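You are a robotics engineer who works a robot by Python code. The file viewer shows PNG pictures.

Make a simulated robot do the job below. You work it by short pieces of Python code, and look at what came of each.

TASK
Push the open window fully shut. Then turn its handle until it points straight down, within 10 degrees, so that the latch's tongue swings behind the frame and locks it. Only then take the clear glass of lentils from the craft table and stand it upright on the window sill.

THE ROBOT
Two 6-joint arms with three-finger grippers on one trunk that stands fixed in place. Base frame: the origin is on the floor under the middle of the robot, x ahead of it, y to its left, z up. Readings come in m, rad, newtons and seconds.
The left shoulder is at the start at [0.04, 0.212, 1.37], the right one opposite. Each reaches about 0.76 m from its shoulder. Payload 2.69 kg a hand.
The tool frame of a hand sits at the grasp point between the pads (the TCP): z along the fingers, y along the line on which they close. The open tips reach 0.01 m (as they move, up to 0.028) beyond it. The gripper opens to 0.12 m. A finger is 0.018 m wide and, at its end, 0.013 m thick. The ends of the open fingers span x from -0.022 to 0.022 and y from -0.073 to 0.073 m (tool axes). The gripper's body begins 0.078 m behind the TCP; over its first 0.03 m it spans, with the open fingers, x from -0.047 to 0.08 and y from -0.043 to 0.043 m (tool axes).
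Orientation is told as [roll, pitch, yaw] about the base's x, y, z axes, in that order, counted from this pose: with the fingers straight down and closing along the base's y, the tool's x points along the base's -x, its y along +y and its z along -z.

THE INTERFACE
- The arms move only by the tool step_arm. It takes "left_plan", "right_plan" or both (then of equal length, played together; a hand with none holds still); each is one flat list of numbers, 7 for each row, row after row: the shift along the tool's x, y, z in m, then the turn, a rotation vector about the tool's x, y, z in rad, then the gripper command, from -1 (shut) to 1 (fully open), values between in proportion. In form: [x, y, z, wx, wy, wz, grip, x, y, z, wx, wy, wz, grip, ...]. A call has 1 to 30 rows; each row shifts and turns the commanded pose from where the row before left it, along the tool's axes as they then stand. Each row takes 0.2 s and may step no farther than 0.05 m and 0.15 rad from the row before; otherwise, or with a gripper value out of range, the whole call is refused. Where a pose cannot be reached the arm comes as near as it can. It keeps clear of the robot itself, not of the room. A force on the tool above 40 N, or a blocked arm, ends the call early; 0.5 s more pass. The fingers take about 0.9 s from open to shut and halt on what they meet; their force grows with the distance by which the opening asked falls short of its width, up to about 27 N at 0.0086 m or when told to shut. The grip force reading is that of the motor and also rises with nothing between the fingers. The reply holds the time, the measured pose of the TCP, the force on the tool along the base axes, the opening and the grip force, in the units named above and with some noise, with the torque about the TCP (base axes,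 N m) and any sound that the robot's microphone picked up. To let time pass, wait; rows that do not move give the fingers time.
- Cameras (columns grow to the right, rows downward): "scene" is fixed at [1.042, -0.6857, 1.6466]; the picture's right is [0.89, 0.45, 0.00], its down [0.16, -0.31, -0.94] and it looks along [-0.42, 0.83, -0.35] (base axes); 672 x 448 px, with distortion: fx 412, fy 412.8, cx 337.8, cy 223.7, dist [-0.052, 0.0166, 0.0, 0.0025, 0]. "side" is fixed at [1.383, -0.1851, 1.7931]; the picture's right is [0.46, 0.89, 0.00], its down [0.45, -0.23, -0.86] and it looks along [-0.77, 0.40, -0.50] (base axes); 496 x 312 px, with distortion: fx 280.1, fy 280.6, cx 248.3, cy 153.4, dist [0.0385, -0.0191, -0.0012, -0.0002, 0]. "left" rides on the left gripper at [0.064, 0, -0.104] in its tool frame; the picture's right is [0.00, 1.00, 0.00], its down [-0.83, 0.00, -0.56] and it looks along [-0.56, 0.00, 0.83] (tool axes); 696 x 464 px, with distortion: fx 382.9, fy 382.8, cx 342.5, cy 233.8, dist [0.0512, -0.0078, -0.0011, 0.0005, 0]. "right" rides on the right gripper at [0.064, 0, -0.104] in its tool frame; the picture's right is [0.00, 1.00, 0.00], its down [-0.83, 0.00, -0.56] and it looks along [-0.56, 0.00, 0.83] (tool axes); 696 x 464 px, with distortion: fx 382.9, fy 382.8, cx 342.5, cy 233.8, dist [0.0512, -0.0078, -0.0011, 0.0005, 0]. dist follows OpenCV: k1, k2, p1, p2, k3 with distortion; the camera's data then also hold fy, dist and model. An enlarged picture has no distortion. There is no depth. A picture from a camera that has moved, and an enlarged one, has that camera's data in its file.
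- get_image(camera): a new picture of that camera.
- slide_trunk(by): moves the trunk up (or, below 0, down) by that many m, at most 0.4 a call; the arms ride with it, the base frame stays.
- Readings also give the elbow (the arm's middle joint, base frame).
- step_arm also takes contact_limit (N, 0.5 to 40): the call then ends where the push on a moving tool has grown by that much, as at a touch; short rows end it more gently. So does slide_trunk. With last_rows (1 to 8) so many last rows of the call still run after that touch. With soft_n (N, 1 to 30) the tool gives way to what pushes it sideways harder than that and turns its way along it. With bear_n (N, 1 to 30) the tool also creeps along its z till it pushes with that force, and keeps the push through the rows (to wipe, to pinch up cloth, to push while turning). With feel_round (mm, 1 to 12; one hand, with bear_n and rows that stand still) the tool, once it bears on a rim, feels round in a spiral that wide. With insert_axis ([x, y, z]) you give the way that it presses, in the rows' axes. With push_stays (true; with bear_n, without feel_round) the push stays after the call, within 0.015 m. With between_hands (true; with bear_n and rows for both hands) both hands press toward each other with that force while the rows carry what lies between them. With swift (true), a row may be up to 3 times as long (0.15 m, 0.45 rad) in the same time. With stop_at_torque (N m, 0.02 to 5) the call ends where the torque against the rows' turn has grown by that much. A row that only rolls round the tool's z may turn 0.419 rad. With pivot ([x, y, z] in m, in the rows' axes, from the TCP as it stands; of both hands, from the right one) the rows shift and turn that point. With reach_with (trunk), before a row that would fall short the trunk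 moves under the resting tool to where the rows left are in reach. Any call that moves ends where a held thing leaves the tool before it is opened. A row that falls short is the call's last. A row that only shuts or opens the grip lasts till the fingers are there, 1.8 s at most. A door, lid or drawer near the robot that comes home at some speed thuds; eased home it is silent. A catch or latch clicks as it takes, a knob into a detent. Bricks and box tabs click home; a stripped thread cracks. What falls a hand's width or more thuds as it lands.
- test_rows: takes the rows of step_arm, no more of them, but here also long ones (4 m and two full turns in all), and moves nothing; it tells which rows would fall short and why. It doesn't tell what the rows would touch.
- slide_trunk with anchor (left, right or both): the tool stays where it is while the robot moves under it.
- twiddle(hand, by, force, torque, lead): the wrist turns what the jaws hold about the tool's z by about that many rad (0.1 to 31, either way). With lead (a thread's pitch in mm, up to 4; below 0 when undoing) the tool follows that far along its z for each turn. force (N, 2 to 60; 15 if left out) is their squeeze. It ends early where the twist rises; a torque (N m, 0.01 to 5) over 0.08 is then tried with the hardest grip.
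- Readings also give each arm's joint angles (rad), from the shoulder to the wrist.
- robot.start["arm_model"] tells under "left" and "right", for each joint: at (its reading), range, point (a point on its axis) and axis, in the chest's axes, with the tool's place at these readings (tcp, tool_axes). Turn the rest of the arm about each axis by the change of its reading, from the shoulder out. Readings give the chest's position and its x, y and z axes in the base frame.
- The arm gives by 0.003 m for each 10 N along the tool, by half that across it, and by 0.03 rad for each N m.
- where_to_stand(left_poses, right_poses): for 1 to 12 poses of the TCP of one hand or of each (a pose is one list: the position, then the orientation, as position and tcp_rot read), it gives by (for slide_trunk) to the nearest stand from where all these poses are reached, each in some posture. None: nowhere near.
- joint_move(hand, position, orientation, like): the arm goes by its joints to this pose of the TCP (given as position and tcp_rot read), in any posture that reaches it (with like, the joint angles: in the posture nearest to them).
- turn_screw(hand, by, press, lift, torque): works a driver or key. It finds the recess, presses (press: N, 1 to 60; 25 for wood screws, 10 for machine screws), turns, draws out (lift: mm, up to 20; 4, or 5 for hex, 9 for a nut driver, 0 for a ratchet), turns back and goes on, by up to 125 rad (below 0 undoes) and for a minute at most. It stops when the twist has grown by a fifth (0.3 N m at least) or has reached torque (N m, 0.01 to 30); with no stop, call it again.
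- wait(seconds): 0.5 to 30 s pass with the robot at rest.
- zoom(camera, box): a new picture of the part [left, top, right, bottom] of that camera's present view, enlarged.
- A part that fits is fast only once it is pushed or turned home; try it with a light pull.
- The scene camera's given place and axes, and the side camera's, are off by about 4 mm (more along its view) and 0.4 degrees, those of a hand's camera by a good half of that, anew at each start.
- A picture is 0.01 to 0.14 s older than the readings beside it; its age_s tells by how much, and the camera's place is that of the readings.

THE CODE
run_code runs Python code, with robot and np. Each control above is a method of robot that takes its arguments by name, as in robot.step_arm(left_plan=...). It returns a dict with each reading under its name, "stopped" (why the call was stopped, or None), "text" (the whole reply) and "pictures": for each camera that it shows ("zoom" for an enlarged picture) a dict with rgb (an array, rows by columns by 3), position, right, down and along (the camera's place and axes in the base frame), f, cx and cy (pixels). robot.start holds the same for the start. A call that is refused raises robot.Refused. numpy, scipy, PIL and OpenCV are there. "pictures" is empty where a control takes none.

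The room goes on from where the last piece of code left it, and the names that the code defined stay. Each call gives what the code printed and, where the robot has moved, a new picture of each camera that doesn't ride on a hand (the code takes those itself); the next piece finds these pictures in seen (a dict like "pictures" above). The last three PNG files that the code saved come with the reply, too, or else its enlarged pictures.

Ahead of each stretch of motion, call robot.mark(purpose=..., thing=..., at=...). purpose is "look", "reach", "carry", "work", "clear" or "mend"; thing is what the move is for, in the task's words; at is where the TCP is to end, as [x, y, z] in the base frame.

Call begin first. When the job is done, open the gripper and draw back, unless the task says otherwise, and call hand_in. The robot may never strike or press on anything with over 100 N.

Request:
begin()

```text
The code runs in /workdir/runs/start0.
time: 0.0
left_position: [0.5519, 0.2109, 1.294]
left_tcp_rot: [0.001, 0.002, 0.001]
left_wrist_force: [0.1, 0.0, -0.2]
left_torque: [0.0, -0.02, 0.01]
left_gripper_width: 0.1201
left_grip_force: 0.1
left_joint angles: [1.829, 0.0, 0.0, 0.04, 0.0, -1.871, 0.0]
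left_elbow: [0.3162, 0.2149, 1.4727]
right_position: [0.5521, -0.2116, 1.1357]
right_tcp_rot: [0.0, -0.001, 0.0]
right_wrist_force: [-0.5, -0.1, -0.7]
right_torque: [0.02, 0.02, 0.02]
right_gripper_width: 0.1196
right_grip_force: 0.1
right_joint angles: [1.185, 0.0, 0.0, 0.803, 0.0, -1.988, 0.0]
right_elbow: [0.3206, -0.2124, 1.2883]
trunk travel left (down, up): [-0.497, 0.0]
chest position: [0.0006, -0.0001, 1.3698]
chest axes: [[1.0, 0.0, -0.0003], [0.0, 1.0, 0.0], [0.0003, 0.0, 1.0]]
at 0 s; pictures: scene, side
```

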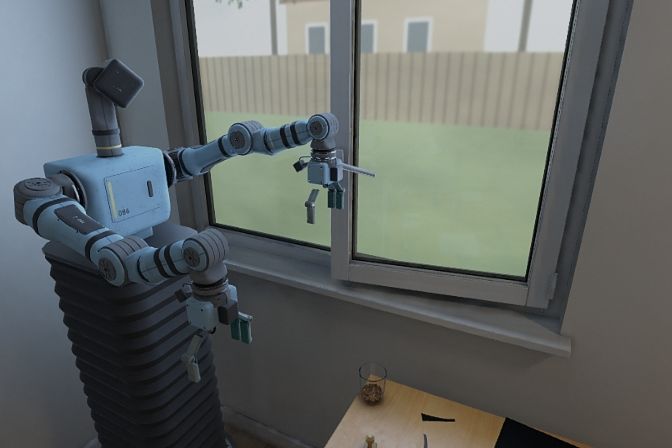

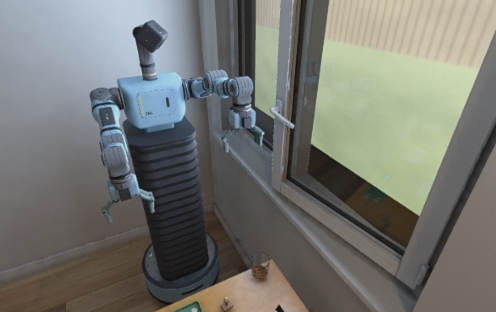

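```python
import json
from PIL import Image
s=robot.start
print(s.keys())
print(s['arm_model'])
for k,p in s['pictures'].items():
    print(k,{a:b for a,b in p.items() if a!='rgb'})
def save(p,name,scale=1):
    im=Image.fromarray(np.asarray(p['rgb']).astype(np.uint8))
    if scale!=1: im=im.resize((int(im.width*scale),int(im.height*scale)),Image.LANCZOS)
    im.save(name)
save(s['pictures']['scene'],'a.png',2)
save(s['pictures']['side'],'b.png',2.5)
```

```text
dict_keys(['stopped', 'text', 'time', 'left_position', 'left_tcp_rot', 'left_wrist_force', 'left_torque', 'left_gripper_width', 'left_grip_force', 'left_joint angles', 'left_elbow', 'right_position', 'right_tcp_rot', 'right_wrist_force', 'right_torque', 'right_gripper_width', 'right_grip_force', 'right_joint angles', 'right_elbow', 'trunk travel left (down, up)', 'chest position', 'chest axes', 'pictures', 'arm_model'])
{'left': {'at': [1.82876, 0.0, 0.0, 0.03997, 0.0, -1.87047, 0.0], 'range': [[-1.15192, 2.96706], [-0.40143, 2.56563], [0.0, 0.0], [0.03491, 2.51327], [-2.86234, 2.86234], [-2.00713, 2.00713], [-3.00197, 3.00197]], 'point': [[0.0397, 0.1474, 0.0001], [0.0397, 0.212, 0.0001], [0.1247, 0.212, 0.0226], [0.316, 0.212, 0.1018], [0.3972, 0.212, 0.0977], [0.5525, 0.212, 0.1455], [0.5524, 0.212, 0.0905]], 'axis': [[0.0, -1.0, 0.0], [-0.2554, 0.0, 0.9668], [0.0, 0.0, 0.0], [0.0, -1.0, 0.0], [-0.9559, 0.0, -0.2938], [0.0, -1.0, -0.0001], [0.0015, -0.0001, 1.0]], 'slides': [False, False, False, False, False, False, False], 'tcp': [0.5521, 0.212, -0.0749], 'tool_axes': [[-1.0, -0.0001, 0.0015], [-0.0001, 1.0, 0.0001], [-0.0015, 0.0001, -1.0]]}, 'right': {'at': [1.18543, 0.0, 0.0, 0.80338, 0.00017, -1.9888, 0.00035], 'range': [[-1.15192, 2.96706], [-0.40143, 2.56563], [0.0, 0.0], [0.03491, 2.51327], [-2.86234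, 2.86234], [-2.00713, 2.00713], [-3.00197, 3.00197]], 'point': [[0.0397, -0.1474, 0.0001], [0.0397, -0.2121, 0.0001], [0.1212, -0.2121, -0.0329], [0.3217, -0.2121, -0.0843], [0.4028, -0.2121, -0.0786], [0.5513, -0.2121, -0.0127], [0.5513, -0.2121, -0.0677]], 'axis': [[0.0, -1.0, 0.0], [-0.3757, 0.0, -0.9267], [0.0, 0.0, 0.0], [-0.0001, -1.0, 0.0], [0.9138, -0.0001, 0.4061], [0.0, -1.0, -0.0002], [0.0002, 0.0002, -1.0]], 'slides': [False, False, False, False, False, False, False], 'tcp': [0.5513, -0.2121, -0.2331], 'tool_axes': [[-1.0, 0.0004, -0.0002], [0.0004, 1.0, 0.0002], [0.0002, 0.0002, -1.0]]}}
scene {'position': array([ 1.042 , -0.6857,  1.6466]), 'right': array([0.8915, 0.453 , 0.    ]), 'down': array([ 0.1595, -0.3138, -0.936 ]), 'along': array([-0.424 ,  0.8344, -0.352 ]), 'f': 412.0, 'cx': 337.8, 'cy': 223.7, 'fy': 412.8, 'dist': array([-0.052 ,  0.0166,  0.    ,  0.0025,  0.    ]), 'model': 'radial', 'age_s': 0.109}
right {'position': array([ 0.488 , -0.2116,  1.24  ]), 'right': array([-3.2e-03,  1.0e+00, -3.0e-04]), 'down': array([0.831 , 0.0028, 0.5563]), 'along': array([ 0.5563,  0.0015, -0.831 ]), 'f': 382.9, 'cx': 342.5, 'cy': 233.8, 'fy': 382.8, 'dist': array([ 0.0512, -0.0078, -0.0011,  0.0005,  0.    ]), 'model': 'radial', 'age_s': 0.02}
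left {'position': array([0.4899, 0.2117, 1.3985]), 'right': array([ 4.1e-03,  1.0e+00, -5.0e-04]), 'down': array([ 0.8322, -0.0032,  0.5545]), 'along': array([ 0.5545, -0.0027, -0.8322]), 'f': 382.9, 'cx': 342.5, 'cy': 233.8, 'fy': 382.8, 'dist': array([ 0.0512, -0.0078, -0.0011,  0.0005,  0.    ]), 'model': 'radial', 'age_s': 0.036}
side {'position': array([ 1.383 , -0.1851,  1.7931]), 'right': array([0.457 , 0.8895, 0.    ]), 'down': array([ 0.4469, -0.2296, -0.8646]), 'along': array([-0.769 ,  0.3951, -0.5024]), 'f': 280.1, 'cx': 248.3, 'cy': 153.4, 'fy': 280.6, 'dist': array([ 0.0385, -0.0191, -0.0012, -0.0002,  0.    ]), 'model': 'radial', 'age_s': 0.051}
at 0 s; pictures: a.png, b.png
```

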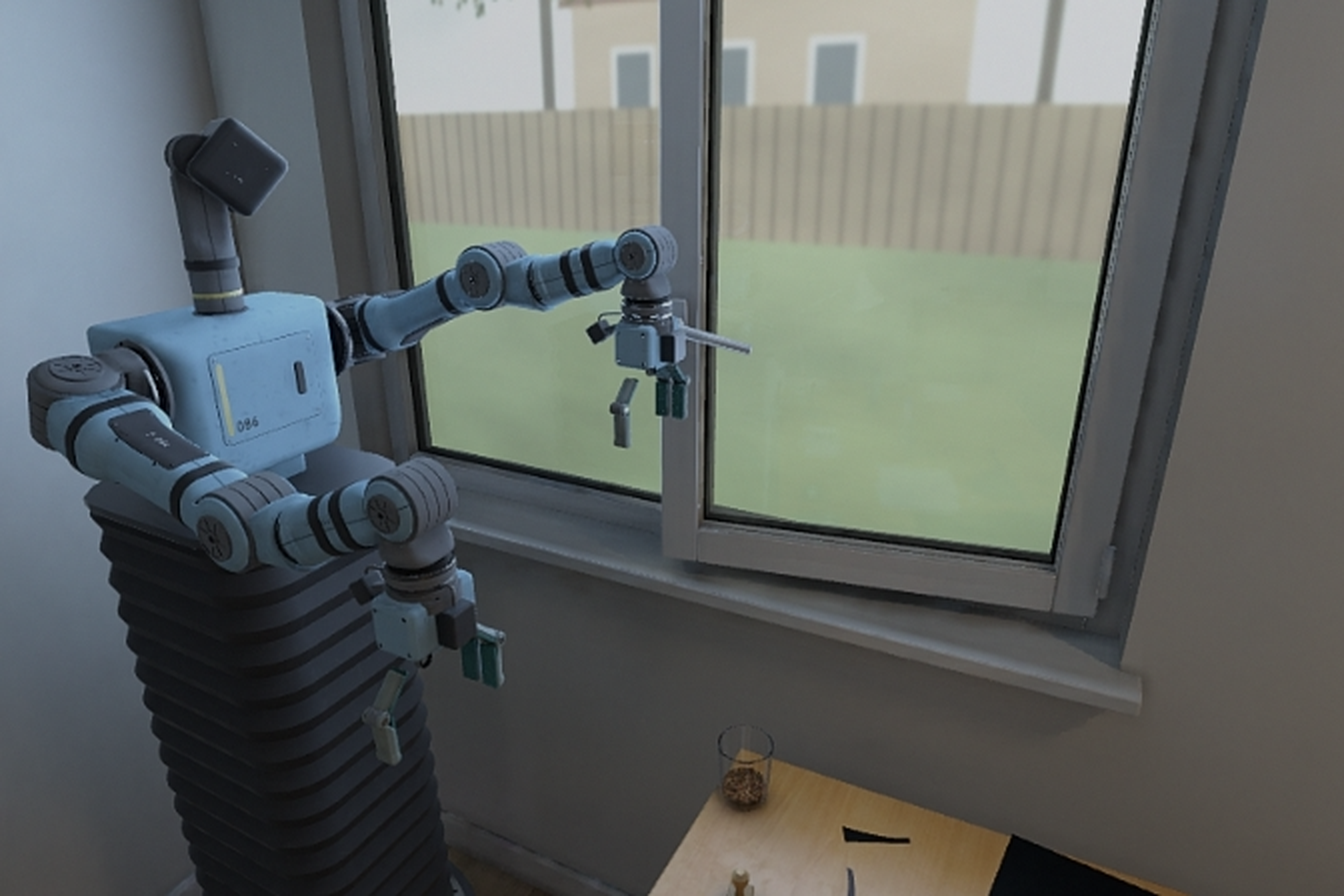

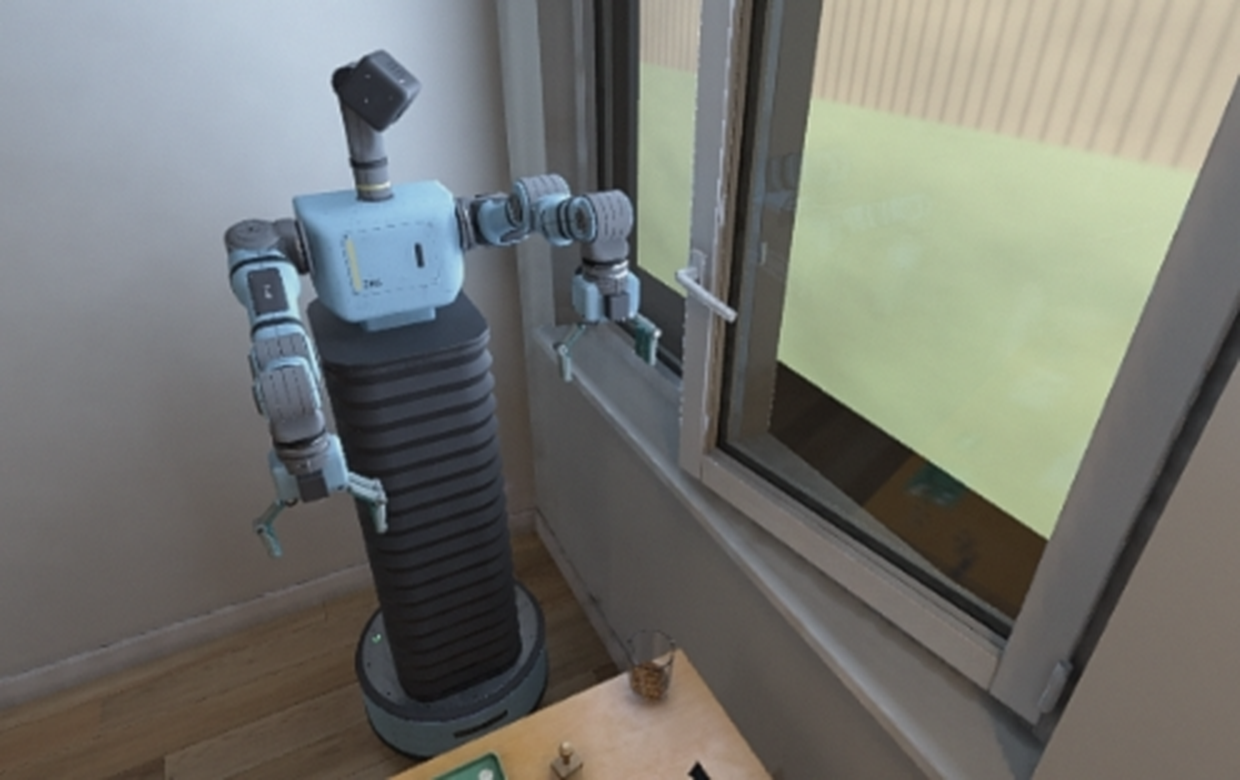

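```python
Z={}
def zoom(cam,box,name):
    r=robot.zoom(camera=cam,box=box); p=r['pictures']['zoom']; Z[name]=p; save(p,name+'.png'); 
    print(name,p['rgb'].shape,{a:b for a,b in p.items() if a!='rgb'}); return p
zoom('scene',[300,120,400,220],'h1')
zoom('side',[255,85,315,145],'h2')
im=np.vstack([s['pictures']['left']['rgb'],s['pictures']['right']['rgb']]);Image.fromarray(im).save('hands.png')
```

```text
h1 (448, 672, 3) {'position': array([ 1.042 , -0.6857,  1.6466]), 'right': array([0.8915, 0.453 , 0.    ]), 'down': array([ 0.1595, -0.3138, -0.936 ]), 'along': array([-0.424 ,  0.8344, -0.352 ]), 'f': 1841.8, 'cx': 281.7, 'cy': 464.5, 'age_s': 0.109}
h2 (312, 496, 3) {'position': array([ 1.383 , -0.1851,  1.7931]), 'right': array([0.457 , 0.8895, 0.    ]), 'down': array([ 0.4469, -0.2296, -0.8646]), 'along': array([-0.769 ,  0.3951, -0.5024]), 'f': 1462.7, 'cx': 56.7, 'cy': 355.1, 'age_s': 0.051}
at 0 s; pictures: h1.png, h2.png, hands.png
```

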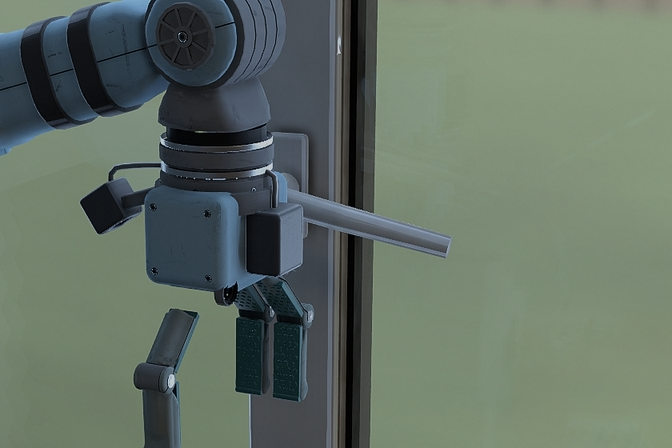

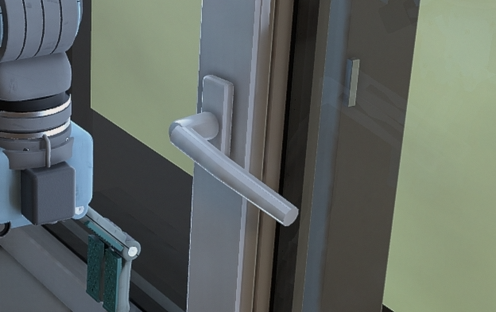

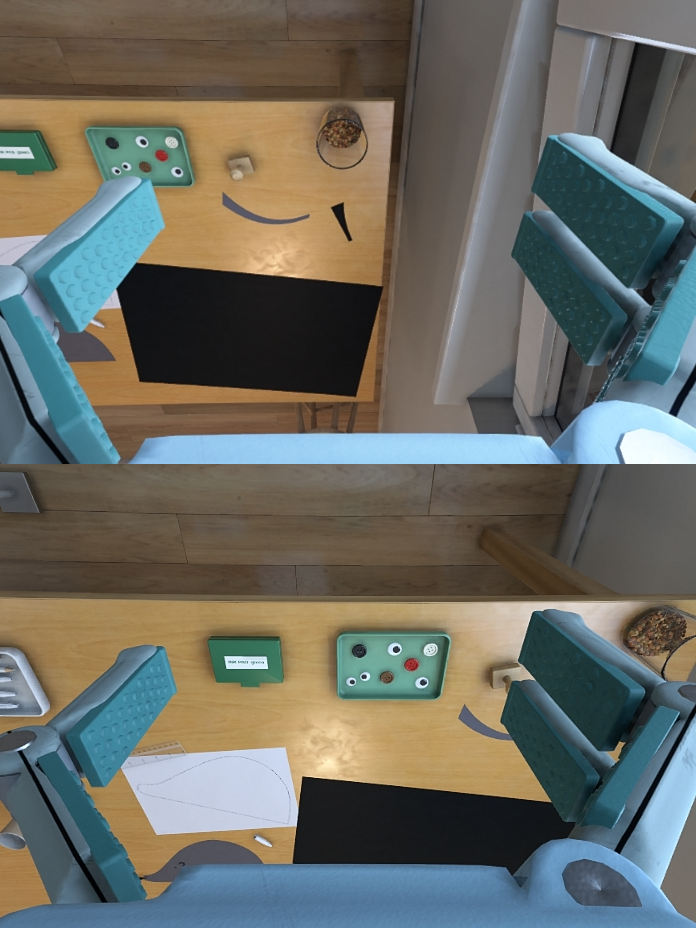

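```python
import cv2
def ray(p,u,v):
    f=p['f'];fy=p.get('fy',f)
    if p.get('dist') is not None:
        K=np.array([[f,0,p['cx']],[0,fy,p['cy']],[0,0,1]])
        x,y=cv2.undistortPoints(np.array([[[u,v]]],float),K,np.array(p['dist'],float))[0,0]
    else: x=(u-p['cx'])/f;y=(v-p['cy'])/fy
    d=np.array(p['right'])*x+np.array(p['down'])*y+np.array(p['along'])
    return np.array(p['position'],float),d/np.linalg.norm(d)
def proj(p,P):
    d=np.array(P,float)-p['position']
    x=d@p['right']/(d@p['along']);y=d@p['down']/(d@p['along'])
    if p.get('dist') is not None:
        k1,k2,p1,p2,k3=p['dist'];r2=x*x+y*y;k=1+k1*r2+k2*r2*r2+k3*r2**3
        x,y=x*k+2*p1*x*y+p2*(r2+2*x*x),y*k+p1*(r2+2*y*y)+2*p2*x*y
    return np.array([p['cx']+p['f']*x,p['cy']+p.get('fy',p['f'])*y])
def tri(*obs):
    A=np.zeros((3,3));b=np.zeros(3);rs=[ray(*o) for o in obs]
    for o,d in rs:
        M=np.eye(3)-np.outer(d,d);A+=M;b+=M@o
    P=np.linalg.solve(A,b)
    return P,[round(float(np.linalg.norm(np.cross(P-o,d))),4) for o,d in rs]
def onplane(p,u,v,axis,val):
    o,d=ray(p,u,v);return o+d*(val-o[axis])/d[axis]
np.set_printoptions(precision=4,suppress=True)
zoom('scene',[300,230,420,310],'c1')
zoom('side',[245,150,325,200],'c2')
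zoom('scene',[480,270,600,370],'c3')
```

```text
c1 (448, 672, 3) {'position': array([ 1.042 , -0.6857,  1.6466]), 'right': array([0.8915, 0.453 , 0.    ]), 'down': array([ 0.1595, -0.3138, -0.936 ]), 'along': array([-0.424 ,  0.8344, -0.352 ]), 'f': 2300.6, 'cx': 212.0, 'cy': -35.0, 'age_s': 0.109}
c2 (312, 496, 3) {'position': array([ 1.383 , -0.1851,  1.7931]), 'right': array([0.457 , 0.8895, 0.    ]), 'down': array([ 0.4469, -0.2296, -0.8646]), 'along': array([-0.769 ,  0.3951, -0.5024]), 'f': 1741.6, 'cx': 20.4, 'cy': 21.7, 'age_s': 0.051}
c3 (448, 672, 3) {'position': array([ 1.042 , -0.6857,  1.6466]), 'right': array([0.8915, 0.453 , 0.    ]), 'down': array([ 0.1595, -0.3138, -0.936 ]), 'along': array([-0.424 ,  0.8344, -0.352 ]), 'f': 1798.0, 'cx': -558.3, 'cy': -202.6, 'age_s': 0.109}
at 0 s; pictures: c1.png, c2.png, c3.png
```

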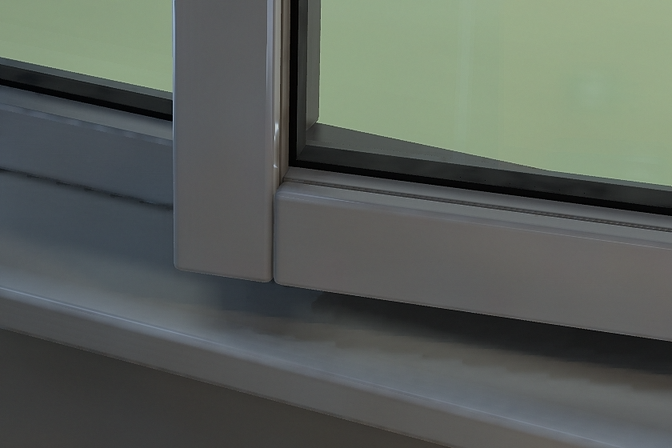

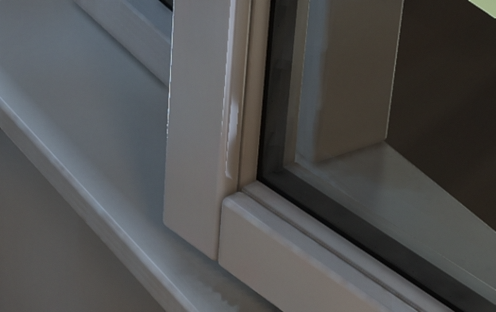

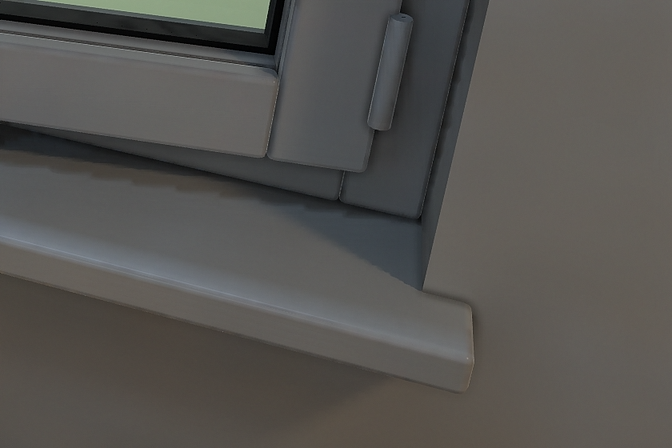

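```python
zoom('side',[360,240,470,312],'c4')
zoom('scene',[335,355,410,410],'g1')
zoom('side',[230,245,295,285],'g2')
```

```text
c4 (312, 496, 3) {'position': array([ 1.383 , -0.1851,  1.7931]), 'right': array([0.457 , 0.8895, 0.    ]), 'down': array([ 0.4469, -0.2296, -0.8646]), 'along': array([-0.769 ,  0.3951, -0.5024]), 'f': 1223.6, 'cx': -469.4, 'cy': -372.5, 'age_s': 0.051}
g1 (448, 672, 3) {'position': array([ 1.042 , -0.6857,  1.6466]), 'right': array([0.8915, 0.453 , 0.    ]), 'down': array([ 0.1595, -0.3138, -0.936 ]), 'along': array([-0.424 ,  0.8344, -0.352 ]), 'f': 3286.0, 'cx': 57.8, 'cy': -1050.6, 'age_s': 0.109}
g2 (312, 496, 3) {'position': array([ 1.383 , -0.1851,  1.7931]), 'right': array([0.457 , 0.8895, 0.    ]), 'down': array([ 0.4469, -0.2296, -0.8646]), 'along': array([-0.769 ,  0.3951, -0.5024]), 'f': 2143.5, 'cx': 139.6, 'cy': -692.6, 'age_s': 0.051}
at 0 s; pictures: c4.png, g1.png, g2.png
```

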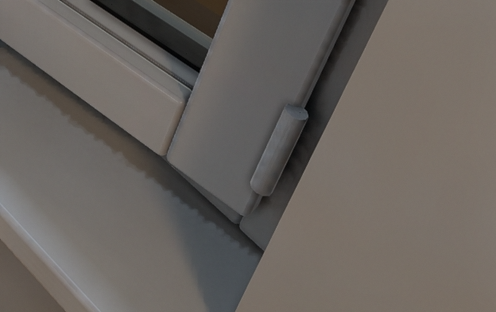

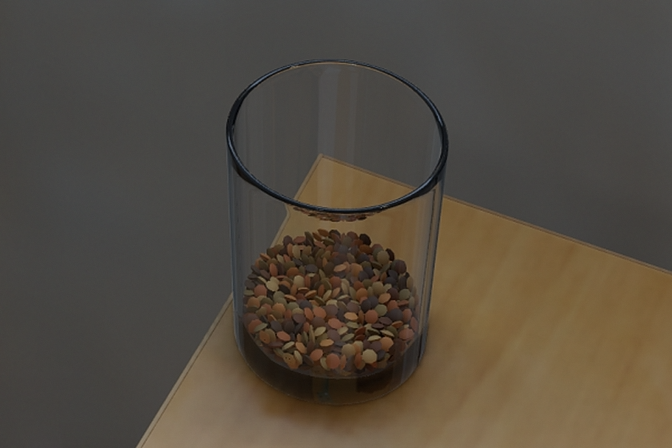

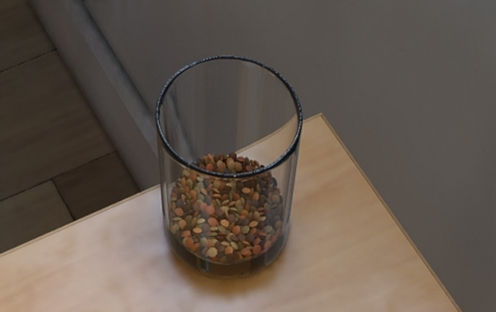

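```python
L0=s['pictures']['left'];R0=s['pictures']['right'];SC=s['pictures']['scene'];SD=s['pictures']['side']
print('handle tip',tri((Z['h1'],448,246),(Z['h2'],291,217)))
print('plate top right',tri((Z['h1'],306,135),(Z['h2'],228,83)))
print('sash low free corner',tri((Z['c1'],175,268),(Z['c2'],164,224)))
print('sash joint low',tri((Z['c1'],273,282),(Z['c2'],217,262)))
print('sash joint up',tri((Z['c1'],276,192),(Z['c2'],222,202)))
print('sash joint2 low',tri((Z['c3'],266,157),(Z['c4'],165,158)))
print('sash joint2 up',tri((Z['c3'],278,74),(Z['c4'],188,97)))
print('sash hinge low corner',tri((Z['c3'],367,172),(Z['c4'],245,216)))
print('hinge top',tri((Z['c3'],402,17),(Z['c4'],296,113)))
print('hinge bot',tri((Z['c3'],379,126),(Z['c4'],261,189)))
print('frame joint low',tri((Z['c3'],339,201),(Z['c4'],238,226)))
print('table corner',tri((Z['g1'],321,153),(Z['g2'],322,113),(L0,395,99)))
print('glass rim',tri((Z['g1'],337,136),(Z['g2'],229,116),(L0,342,143)))
zoom('left',[400,0,696,200],'l1')
zoom('left',[380,280,620,440],'l2')
zoom('left',[290,85,410,180],'l3')
```

```text
handle tip (array([0.6133, 0.3972, 1.3578]), [0.0031, 0.0031])
plate top right (array([0.5034, 0.4113, 1.419 ]), [0.0019, 0.0019])
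sash low free corner (array([0.4593, 0.4148, 0.978 ]), [0.0034, 0.0034])
sash joint low (array([0.5207, 0.4241, 0.9795]), [0.0029, 0.0029])
sash joint up (array([0.5236, 0.4222, 1.0395]), [0.0044, 0.0044])
sash joint2 low (array([1.0655, 0.5197, 0.9799]), [0.004, 0.004])
sash joint2 up (array([1.0628, 0.5245, 1.042 ]), [0.0032, 0.0032])
sash hinge low corner (array([1.1266, 0.5272, 0.9824]), [0.0029, 0.0029])
hinge top (array([1.1285, 0.5236, 1.1003]), [0.0041, 0.0041])
hinge bot (array([1.1286, 0.5251, 1.0187]), [0.0039, 0.0039])
frame joint low (array([1.1159, 0.5519, 0.9411]), [0.0038, 0.0038])
table corner (array([0.661 , 0.3023, 0.7369]), [0.0038, 0.0055, 0.0039])
glass rim (array([0.7018, 0.2135, 0.8289]), [0.0039, 0.0058, 0.0037])
l1 (460, 696, 3) {'position': array([0.4899, 0.2117, 1.3985]), 'right': array([ 0.0041,  1.    , -0.0005]), 'down': array([ 0.8322, -0.0032,  0.5545]), 'along': array([ 0.5545, -0.0027, -0.8322]), 'f': 894.2, 'cx': -115.7, 'cy': 535.1, 'age_s': 0.036}
l2 (460, 696, 3) {'position': array([0.4899, 0.2117, 1.3985]), 'right': array([ 0.0041,  1.    , -0.0005]), 'down': array([ 0.8322, -0.0032,  0.5545]), 'along': array([ 0.5545, -0.0027, -0.8322]), 'f': 1111.8, 'cx': -98.8, 'cy': -131.7, 'age_s': 0.036}
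l3 (460, 696, 3) {'position': array([0.4899, 0.2117, 1.3985]), 'right': array([ 0.0041,  1.    , -0.0005]), 'down': array([ 0.8322, -0.0032,  0.5545]), 'along': array([ 0.5545, -0.0027, -0.8322]), 'f': 1874.3, 'cx': 311.3, 'cy': 722.2, 'age_s': 0.036}
at 0 s; pictures: l1.png, l2.png, l3.png
```

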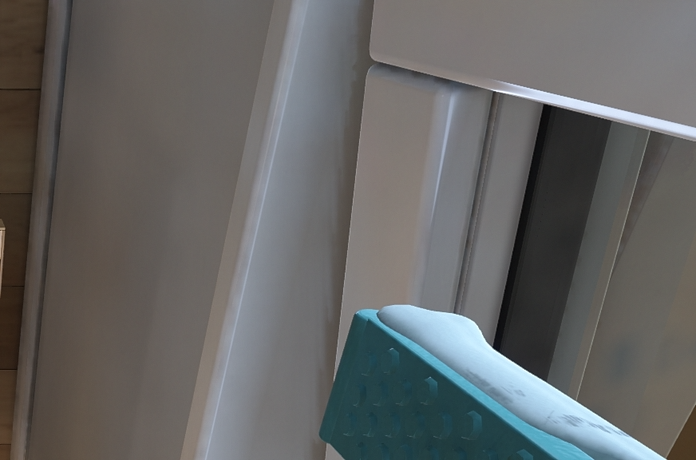

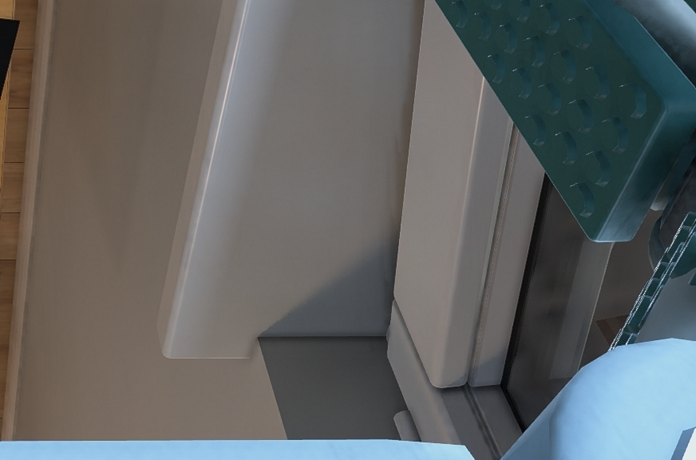

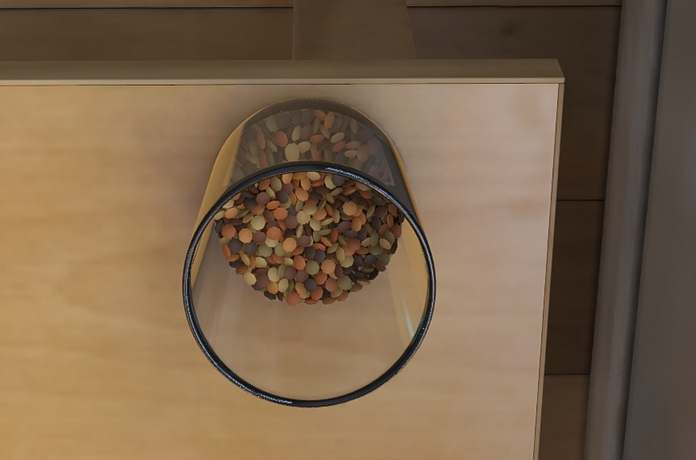

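```python
print('reveal corner',tri((Z['c3'],421,290),(Z['l2'],258,337)))
print('sill end front',tri((Z['c3'],471,360),(Z['l2'],170,357)))
print('sill end back',tri((Z['c3'],471,304),(Z['l2'],252,357)))
print('sash joint low',tri((Z['c1'],273,282),(Z['c2'],217,262),(Z['l1'],371,62)))
print('sash joint2 low',tri((Z['c3'],266,157),(Z['c4'],165,158),(Z['l2'],393,299)))
zoom('scene',[170,290,275,390],'r1')
zoom('side',[90,175,170,230],'r2')
zoom('side',[210,105,280,160],'r3')
```

```text
reveal corner (array([1.1618, 0.4465, 0.9546]), [0.0002, 0.0002])
sill end front (array([1.1899, 0.3918, 0.95  ]), [0.0013, 0.0013])
sill end back (array([1.19  , 0.4484, 0.9517]), [0.0003, 0.0003])
sash joint low (array([0.5305, 0.412 , 0.9886]), [0.0054, 0.0048, 0.0029])
sash joint2 low (array([1.0686, 0.5038, 0.9914]), [0.0064, 0.0059, 0.003])
r1 (448, 672, 3) {'position': array([ 1.042 , -0.6857,  1.6466]), 'right': array([0.8915, 0.453 , 0.    ]), 'down': array([ 0.1595, -0.3138, -0.936 ]), 'along': array([-0.424 ,  0.8344, -0.352 ]), 'f': 1798.0, 'cx': 847.1, 'cy': -289.7, 'age_s': 0.109}
r2 (312, 496, 3) {'position': array([ 1.383 , -0.1851,  1.7931]), 'right': array([0.457 , 0.8895, 0.    ]), 'down': array([ 0.4469, -0.2296, -0.8646]), 'along': array([-0.769 ,  0.3951, -0.5024]), 'f': 1596.1, 'cx': 916.2, 'cy': -122.4, 'age_s': 0.051}
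r3 (312, 496, 3) {'position': array([ 1.383 , -0.1851,  1.7931]), 'right': array([0.457 , 0.8895, 0.    ]), 'down': array([ 0.4469, -0.2296, -0.8646]), 'along': array([-0.769 ,  0.3951, -0.5024]), 'f': 1591.4, 'cx': 266.7, 'cy': 274.0, 'age_s': 0.051}
at 0 s; pictures: r1.png, r2.png, r3.png
```

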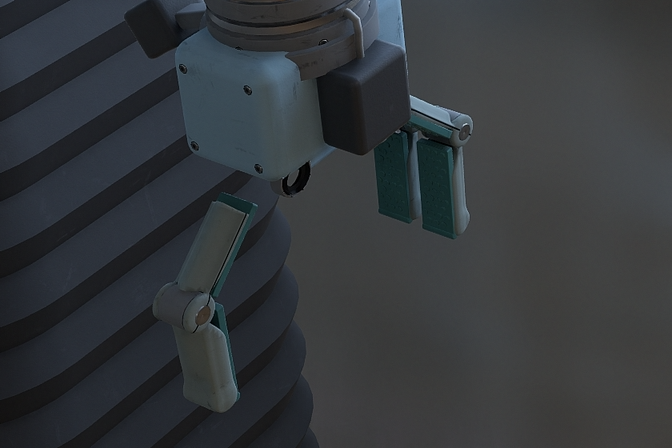

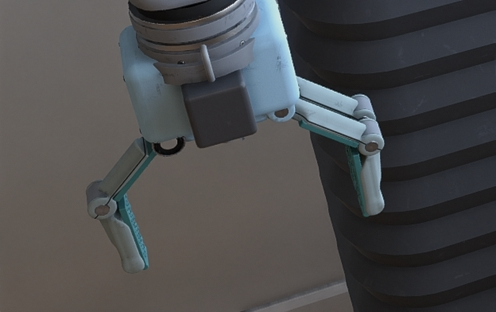

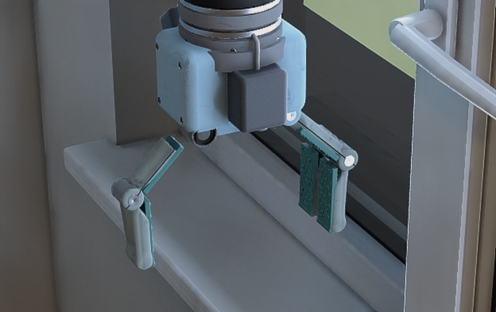

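```python
zoom('scene',[190,200,350,310],'s1')
zoom('side',[200,110,320,210],'s2')
zoom('scene',[310,0,400,130],'s3')
```

```text
s1 (448, 672, 3) {'position': array([ 1.042 , -0.6857,  1.6466]), 'right': array([0.8915, 0.453 , 0.    ]), 'down': array([ 0.1595, -0.3138, -0.936 ]), 'along': array([-0.424 ,  0.8344, -0.352 ]), 'f': 1664.2, 'cx': 613.3, 'cy': 96.1, 'age_s': 0.109}
s2 (312, 496, 3) {'position': array([ 1.383 , -0.1851,  1.7931]), 'right': array([0.457 , 0.8895, 0.    ]), 'down': array([ 0.4469, -0.2296, -0.8646]), 'along': array([-0.769 ,  0.3951, -0.5024]), 'f': 875.2, 'cx': 211.5, 'cy': 135.1, 'age_s': 0.051}
s3 (448, 672, 3) {'position': array([ 1.042 , -0.6857,  1.6466]), 'right': array([0.8915, 0.453 , 0.    ]), 'down': array([ 0.1595, -0.3138, -0.936 ]), 'along': array([-0.424 ,  0.8344, -0.352 ]), 'f': 1389.0, 'cx': 278.3, 'cy': 763.9, 'age_s': 0.109}
at 0 s; pictures: s1.png, s2.png, s3.png
```

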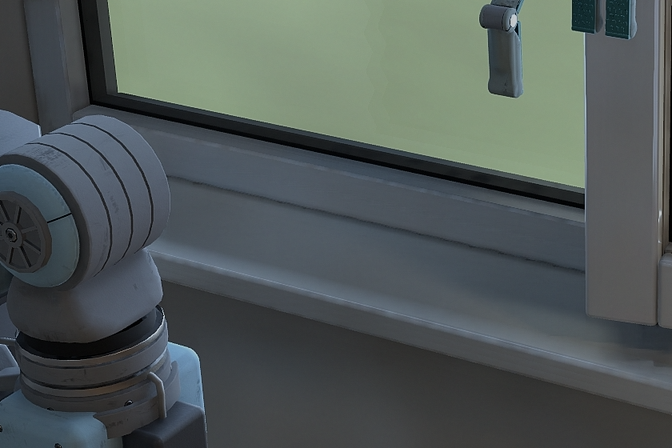

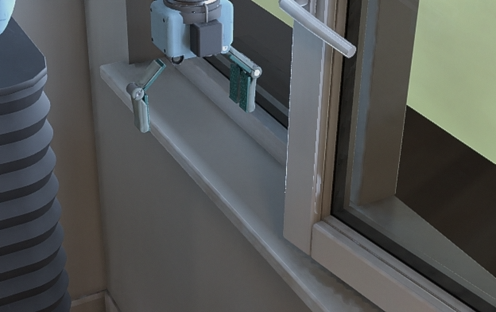

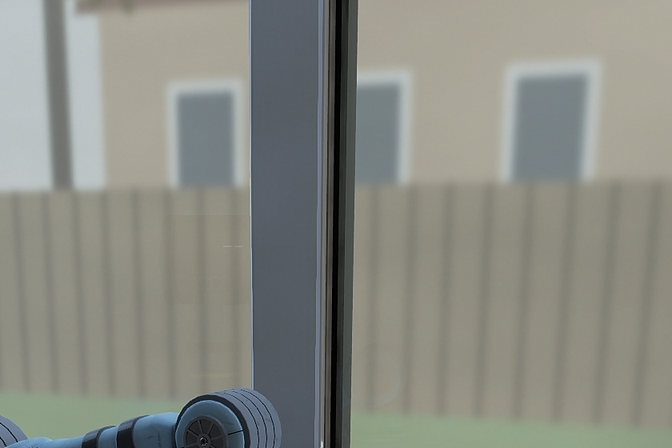

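```python
from scipy.spatial.transform import Rotation as Rot
from scipy.optimize import least_squares
R0m=np.diag([-1.,1,-1])
def rotm(rpy): return Rot.from_euler('xyz',rpy).as_matrix()@R0m
def rpy(Rm): return Rot.from_matrix(Rm@R0m.T).as_euler('xyz')
Z['SC']=SC;Z['SD']=SD;Z['L0']=L0;Z['R0']=R0
def camof(p):
    for k in ['scene','side','left','right']:
        if np.linalg.norm(p['position']-s['pictures'][k]['position'])<0.01: return k
pts={
'htip':[('h1',448,246),('h2',291,217)],
'sash_c':[('c1',175,268),('c2',164,224)],
'j1low':[('c1',273,282),('c2',217,262),('l1',371,62)],
'j1up':[('c1',276,192),('c2',222,202)],
'j2low':[('c3',266,157),('c4',165,158),('l2',393,299)],
'j2up':[('c3',278,74),('c4',188,97),('l2',438,387)],
'hingetop':[('c3',402,17),('c4',296,113)],
'hingebot':[('c3',379,126),('c4',261,189)],
'framej':[('c3',339,201),('c4',238,226)],
'tcorner':[('g1',321,153),('g2',322,113),('l3',564,78)],
'rim':[('g1',337,136),('g2',229,116),('l3',309.5,285)],
'reveal':[('c3',421,290),('l2',258,337)],
'sillfront':[('c3',471,360),('l2',170,357)],
}
toolpts={
'kn':[('left','h1',310,316),('left','r3',349,160),('right','r1',465,131),('right','r2',372,146)],
'tk':[('left','h1',171,381),('left','r3',133,199),('right','r1',203,316),('right','r2',102,210)],
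'p1':[('left','h1',300,402),('left','r3',330,232),('right','r1',454,239),('right','r2',364,216)],
'p2':[('left','h1',236,392),('left','r3',299,205),('right','r1',379,212)],
}
tp0={'kn':[-0.024,0.07,-0.04],'tk':[-0.011,-0.07,-0.04],'p1':[-0.022,0.06,0.01],'p2':[0.022,0.06,0.01]}
cams=['scene','side','left']
def corr(p,c):
    q=dict(p);Rm=Rot.from_rotvec(c[3:]).as_matrix()
    q['position']=p['position']+c[:3]
    for k in ['right','down','along']: q[k]=Rm@p[k]
    return q
names=list(pts);tn=list(toolpts)
x0=np.concatenate([np.zeros(18)]+[tri(*[(Z[a],u,v) for a,u,v in pts[n]])[0] for n in names]+[tp0[n] for n in tn])
def res(x,show=False):
    C={k:x[6*i:6*i+6] for i,k in enumerate(cams)};r=[]
    for k in cams:
        sc=1 if k!='left' else 0.6
        r+=list(C[k][:3]/(0.004*sc))+list(C[k][3:]/(np.radians(0.35)*sc))
    for i,n in enumerate(names):
        P=x[18+3*i:21+3*i]
        for a,u,v in pts[n]:
            e=proj(corr(Z[a],C[camof(Z[a])]),P)-[u,v]; r+=list(e/1.5)
            if show: print(n,P,a,e)
    o=18+3*len(names);T={}
    for i,n in enumerate(tn):
        t=x[o+3*i:o+3*i+3];T[n]=t
        for h,a,u,v in toolpts[n]:
            P=np.array(s[h+'_position'])+rotm(s[h+'_tcp_rot'])@t
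            e=proj(corr(Z[a],C[camof(Z[a])]),P)-[u,v]; r+=list(e/2)
            if show: print(n,t,a,e)
    r+=list((T['p1']-tp0['p1'])/0.001)+list((T['p2']-tp0['p2'])/0.001)+[(T['kn'][1]+T['tk'][1])/0.0005,(T['kn'][2]-T['tk'][2])/0.0005]
    return np.array(r)
sol=least_squares(res,x0);res(sol.x,True)
CC={k:sol.x[6*i:6*i+6] for i,k in enumerate(cams)};print(CC)
```

```text
htip [0.624  0.3819 1.3618] h1 [0.3265 0.779 ]
htip [0.624  0.3819 1.3618] h2 [-0.1489 -0.919 ]
sash_c [0.4732 0.3989 0.9883] c1 [0.1419 0.2808]
sash_c [0.4732 0.3989 0.9883] c2 [-0.0468 -0.3984]
j1low [0.5329 0.4099 0.989 ] c1 [ 0.1018 -0.783 ]
j1low [0.5329 0.4099 0.989 ] c2 [1.4221 0.1   ]
j1low [0.5329 0.4099 0.989 ] l1 [-0.9062 -0.5957]
j1up [0.5361 0.4066 1.0488] c1 [0.7745 1.5459]
j1up [0.5361 0.4066 1.0488] c2 [-0.2548 -2.1292]
j2low [1.0686 0.5036 0.9912] c3 [ 1.0263 -0.5889]
j2low [1.0686 0.5036 0.9912] c4 [ 0.1459 -0.8596]
j2low [1.0686 0.5036 0.9912] l2 [-0.6633 -0.9387]
j2up [1.0654 0.5073 1.0502] c3 [-1.1115  1.9152]
j2up [1.0654 0.5073 1.0502] c4 [-1.7548  2.0665]
j2up [1.0654 0.5073 1.0502] l2 [2.2531 2.148 ]
hingetop [1.1301 0.5081 1.1088] c3 [0.4566 0.7002]
hingetop [1.1301 0.5081 1.1088] c4 [-0.0415 -0.8536]
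hingebot [1.1302 0.5097 1.0282] c3 [0.1862 0.2737]
hingebot [1.1302 0.5097 1.0282] c4 [-0.0126 -0.3455]
framej [1.1179 0.536  0.9519] c3 [-0.067  -0.0965]
framej [1.1179 0.536  0.9519] c4 [0.0038 0.1251]
tcorner [0.6648 0.2999 0.7392] g1 [-1.2941 -0.4663]
tcorner [0.6648 0.2999 0.7392] g2 [0.2426 1.2499]
tcorner [0.6648 0.2999 0.7392] l3 [0.3321 0.5707]
rim [0.7047 0.2125 0.8297] g1 [-0.7441  0.0442]
rim [0.7047 0.2125 0.8297] g2 [0.1428 0.2843]
rim [0.7047 0.2125 0.8297] l3 [0.2621 0.4481]
reveal [1.1683 0.4525 0.9504] c3 [ 0.3868 -0.6022]
reveal [1.1683 0.4525 0.9504] l2 [-0.3464 -0.5759]
sillfront [1.1963 0.3974 0.946 ] c3 [ 1.2844 -1.9089]
sillfront [1.1963 0.3974 0.946 ] l2 [-1.2192 -2.0159]
kn [-0.0223  0.0734 -0.0407] h1 [-0.428   0.1902]
kn [-0.0223  0.0734 -0.0407] r3 [0.3119 0.4443]
kn [-0.0223  0.0734 -0.0407] r1 [0.1457 0.0688]
kn [-0.0223  0.0734 -0.0407] r2 [ 0.4772 -0.3731]
tk [-0.01   -0.0734 -0.0407] h1 [-0.428   0.0011]
tk [-0.01   -0.0734 -0.0407] r3 [0.3461 1.1965]
tk [-0.01   -0.0734 -0.0407] r1 [ 0.4703 -0.7798]
tk [-0.01   -0.0734 -0.0407] r2 [-0.553  -0.5215]
p1 [-0.0219  0.0601  0.0097] h1 [-1.1254 -0.7466]
p1 [-0.0219  0.0601  0.0097] r3 [-0.376   0.7076]
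p1 [-0.0219  0.0601  0.0097] r1 [0.6394 0.1669]
p1 [-0.0219  0.0601  0.0097] r2 [0.1985 0.631 ]
p2 [0.0221 0.0602 0.0099] h1 [-0.7678 -1.0528]
p2 [0.0221 0.0602 0.0099] r3 [-0.5301  0.2857]
p2 [0.0221 0.0602 0.0099] r1 [0.7895 0.772 ]
{'scene': array([ 0.0018,  0.003 ,  0.0002, -0.002 , -0.0031, -0.0017]), 'side': array([-0.0036, -0.0015, -0.0021,  0.0007, -0.0009,  0.0036]), 'left': array([ 0.0014,  0.0007, -0.0012,  0.0014, -0.0008,  0.004 ])}
at 0 s; pictures: none, as the robot has not moved
```

```python
def ZC(n): return corr(Z[n],CC[camof(Z[n])])
for n,l in [('s1',[(180,180),(380,225),(580,270)]),('c3',[(339,201),(100,144)]),('c2',[(75,2),(166,86)])]:
    for u,v in l: print('frame foot',n,onplane(ZC(n),u,v,2,0.951))
for n,l in [('s1',[(165,255),(660,392)]),('c3',[(0,241),(465,362)]),('c1',[(0,293),(600,430)]),('l1',[(300,0),(204,458)]),('l2',[(247,0),(172,350)]),('r3',[(66,150),(215,310)])]:
    for u,v in l: print('sill edge',n,onplane(ZC(n),u,v,2,0.949))
zoom('side',[266,97,302,133],'h3')
zoom('scene',[335,145,385,185],'h4')
save(Z['h3'],'h3b.png',2)
```

```text
frame foot s1 [-0.0718  0.5286  0.951 ]
frame foot s1 [0.1751 0.532  0.951 ]
frame foot s1 [0.3947 0.5351 0.951 ]
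frame foot c3 [1.1181 0.5373 0.951 ]
frame foot c3 [0.9611 0.5393 0.951 ]
frame foot c2 [0.083  0.5345 0.951 ]
frame foot c2 [0.2552 0.5343 0.951 ]
sill edge s1 [0.0298 0.3883 0.949 ]
sill edge s1 [0.5516 0.3762 0.949 ]
sill edge c3 [0.9192 0.3867 0.949 ]
sill edge c3 [1.1917 0.3865 0.949 ]
sill edge c1 [0.3573 0.3855 0.949 ]
sill edge c1 [0.738  0.4041 0.949 ]
sill edge l1 [0.5134 0.392  0.949 ]
sill edge l1 [0.7378 0.3951 0.949 ]
sill edge l2 [0.874  0.3949 0.949 ]
sill edge l2 [1.1858 0.3975 0.949 ]
sill edge r3 [-0.2872  0.3895  0.949 ]
sill edge r3 [0.1309 0.3914 0.949 ]
h3 (312, 496, 3) {'position': array([ 1.383 , -0.1851,  1.7931]), 'right': array([0.457 , 0.8895, 0.    ]), 'down': array([ 0.4469, -0.2296, -0.8646]), 'along': array([-0.769 ,  0.3951, -0.5024]), 'f': 2438.9, 'cx': -62.7, 'cy': 488.7, 'age_s': 0.051}
h4 (448, 672, 3) {'position': array([ 1.042 , -0.6857,  1.6466]), 'right': array([0.8915, 0.453 , 0.    ]), 'down': array([ 0.1595, -0.3138, -0.936 ]), 'along': array([-0.424 ,  0.8344, -0.352 ]), 'f': 4614.2, 'cx': 87.3, 'cy': 880.8, 'age_s': 0.109}
at 0 s; pictures: h3.png, h4.png, h3b.png
```

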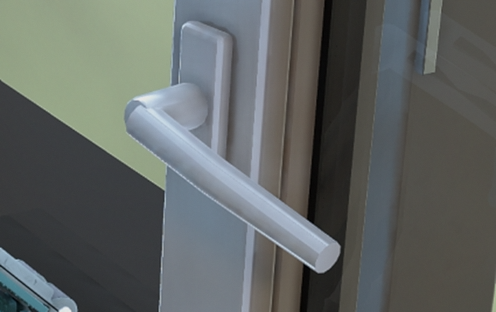

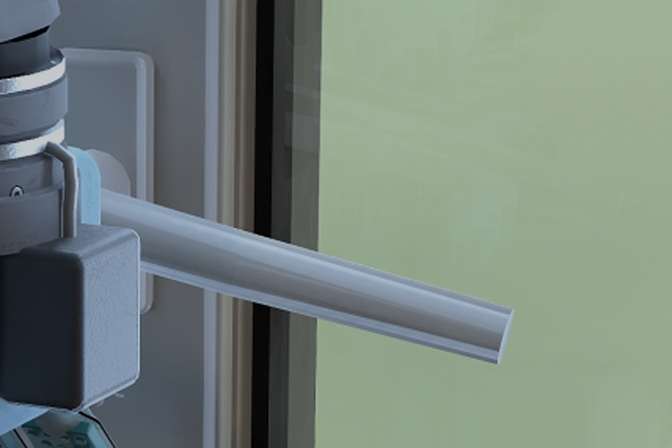

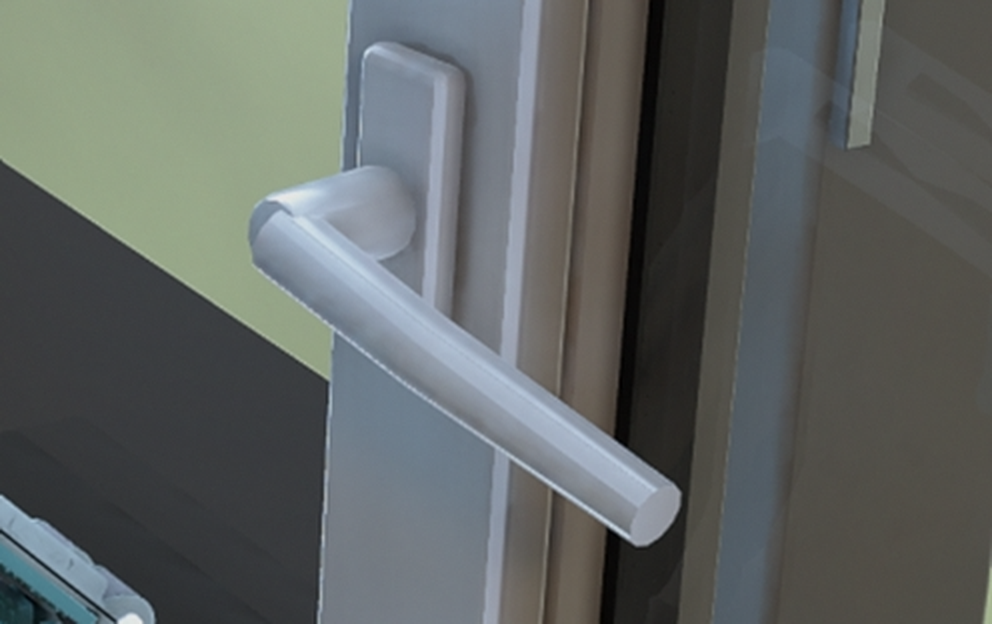

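```python
H=np.array([1.130,0.5085,0]);th0=np.arctan2(0.5036-0.4099,1.0686-0.5329);print(np.degrees(th0))
def sash(th): return np.array([[np.cos(th),-np.sin(th),0],[np.sin(th),np.cos(th),0],[0,0,1]])
S0=sash(th0)
def tosash(P): return S0.T@(np.array(P)-H)
def onsash(p,u,v,d):
    o,r=ray(p,u,v);o=tosash(o);r=S0.T@r;return o+r*(d-o[1])/r[1]
print('face',tosash([0.5329,0.4099,0.989]),tosash([0.4732,0.3989,0.9883]))
P,e=tri((ZC('h3'),327.5,257),(ZC('h4'),506,337));print('tip',P,tosash(P),e)
P,e=tri((ZC('h3'),219,38),(ZC('h4'),138,60));print('plate TR',P,tosash(P),e)
P,e=tri((ZC('h3'),232,38),(ZC('h4'),153,58));print('plate TR back',P,tosash(P),e)
for d in [-0.001,-0.004,-0.007]:
    print(d,'plate TL',onsash(ZC('h3'),183,26,d),'TR',onsash(ZC('h3'),219,38,d),'neck base',onsash(ZC('h3'),190,106,d), 'scene TR',onsash(ZC('h4'),141,55,d),'BR',onsash(ZC('h4'),143,313,d))
for d in [-0.04,-0.045,-0.05,-0.055]:
    print(d,'neck end',onsash(ZC('h3'),140,119,d),'mid',onsash(ZC('h3'),235,196,d),onsash(ZC('h4'),150,238,d),onsash(ZC('h4'),320,286,d))
```

```text
9.921316034012992
face [-0.6052  0.0058  0.989 ] [-0.6659  0.0052  0.9883]
tip [0.6244 0.3817 1.3617] [-0.5199 -0.0378  1.3617] [0.0002, 0.0002]
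plate TR [0.5138 0.3949 1.4199] [-0.6265 -0.0058  1.4199] [0.0002, 0.0002]
plate TR back [0.5153 0.4007 1.4195] [-0.624  -0.0003  1.4195] [0.0001, 0.0001]
-0.001 plate TL [-0.6555 -0.001   1.4165] TR [-0.6316 -0.001   1.4177] neck base [-0.6479 -0.001   1.3804] scene TR [-0.6271 -0.001   1.4202] BR [-0.6261 -0.001   1.3512]
-0.004 plate TL [-0.6523 -0.004   1.418 ] TR [-0.6285 -0.004   1.4192] neck base [-0.6447 -0.004   1.3821] scene TR [-0.6262 -0.004   1.4208] BR [-0.6252 -0.004   1.352 ]
-0.007 plate TL [-0.649  -0.007   1.4196] TR [-0.6253 -0.007   1.4208] neck base [-0.6415 -0.007   1.3838] scene TR [-0.6253 -0.007   1.4213] BR [-0.6243 -0.007   1.3528]
-0.04 neck end [-0.6383 -0.04    1.3863] mid [-0.575 -0.04   1.371] [-0.613 -0.04   1.381] [-0.5679 -0.04    1.3717]
-0.045 neck end [-0.6328 -0.045   1.3893] mid [-0.5699 -0.045   1.3741] [-0.6116 -0.045   1.3822] [-0.5667 -0.045   1.3729]
-0.05 neck end [-0.6272 -0.05    1.3922] mid [-0.5648 -0.05    1.3772] [-0.6101 -0.05    1.3834] [-0.5654 -0.05    1.3741]
-0.055 neck end [-0.6216 -0.055   1.3952] mid [-0.5597 -0.055   1.3802] [-0.6087 -0.055   1.3845] [-0.5642 -0.055   1.3753]
at 0 s; pictures: none, as the robot has not moved
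```

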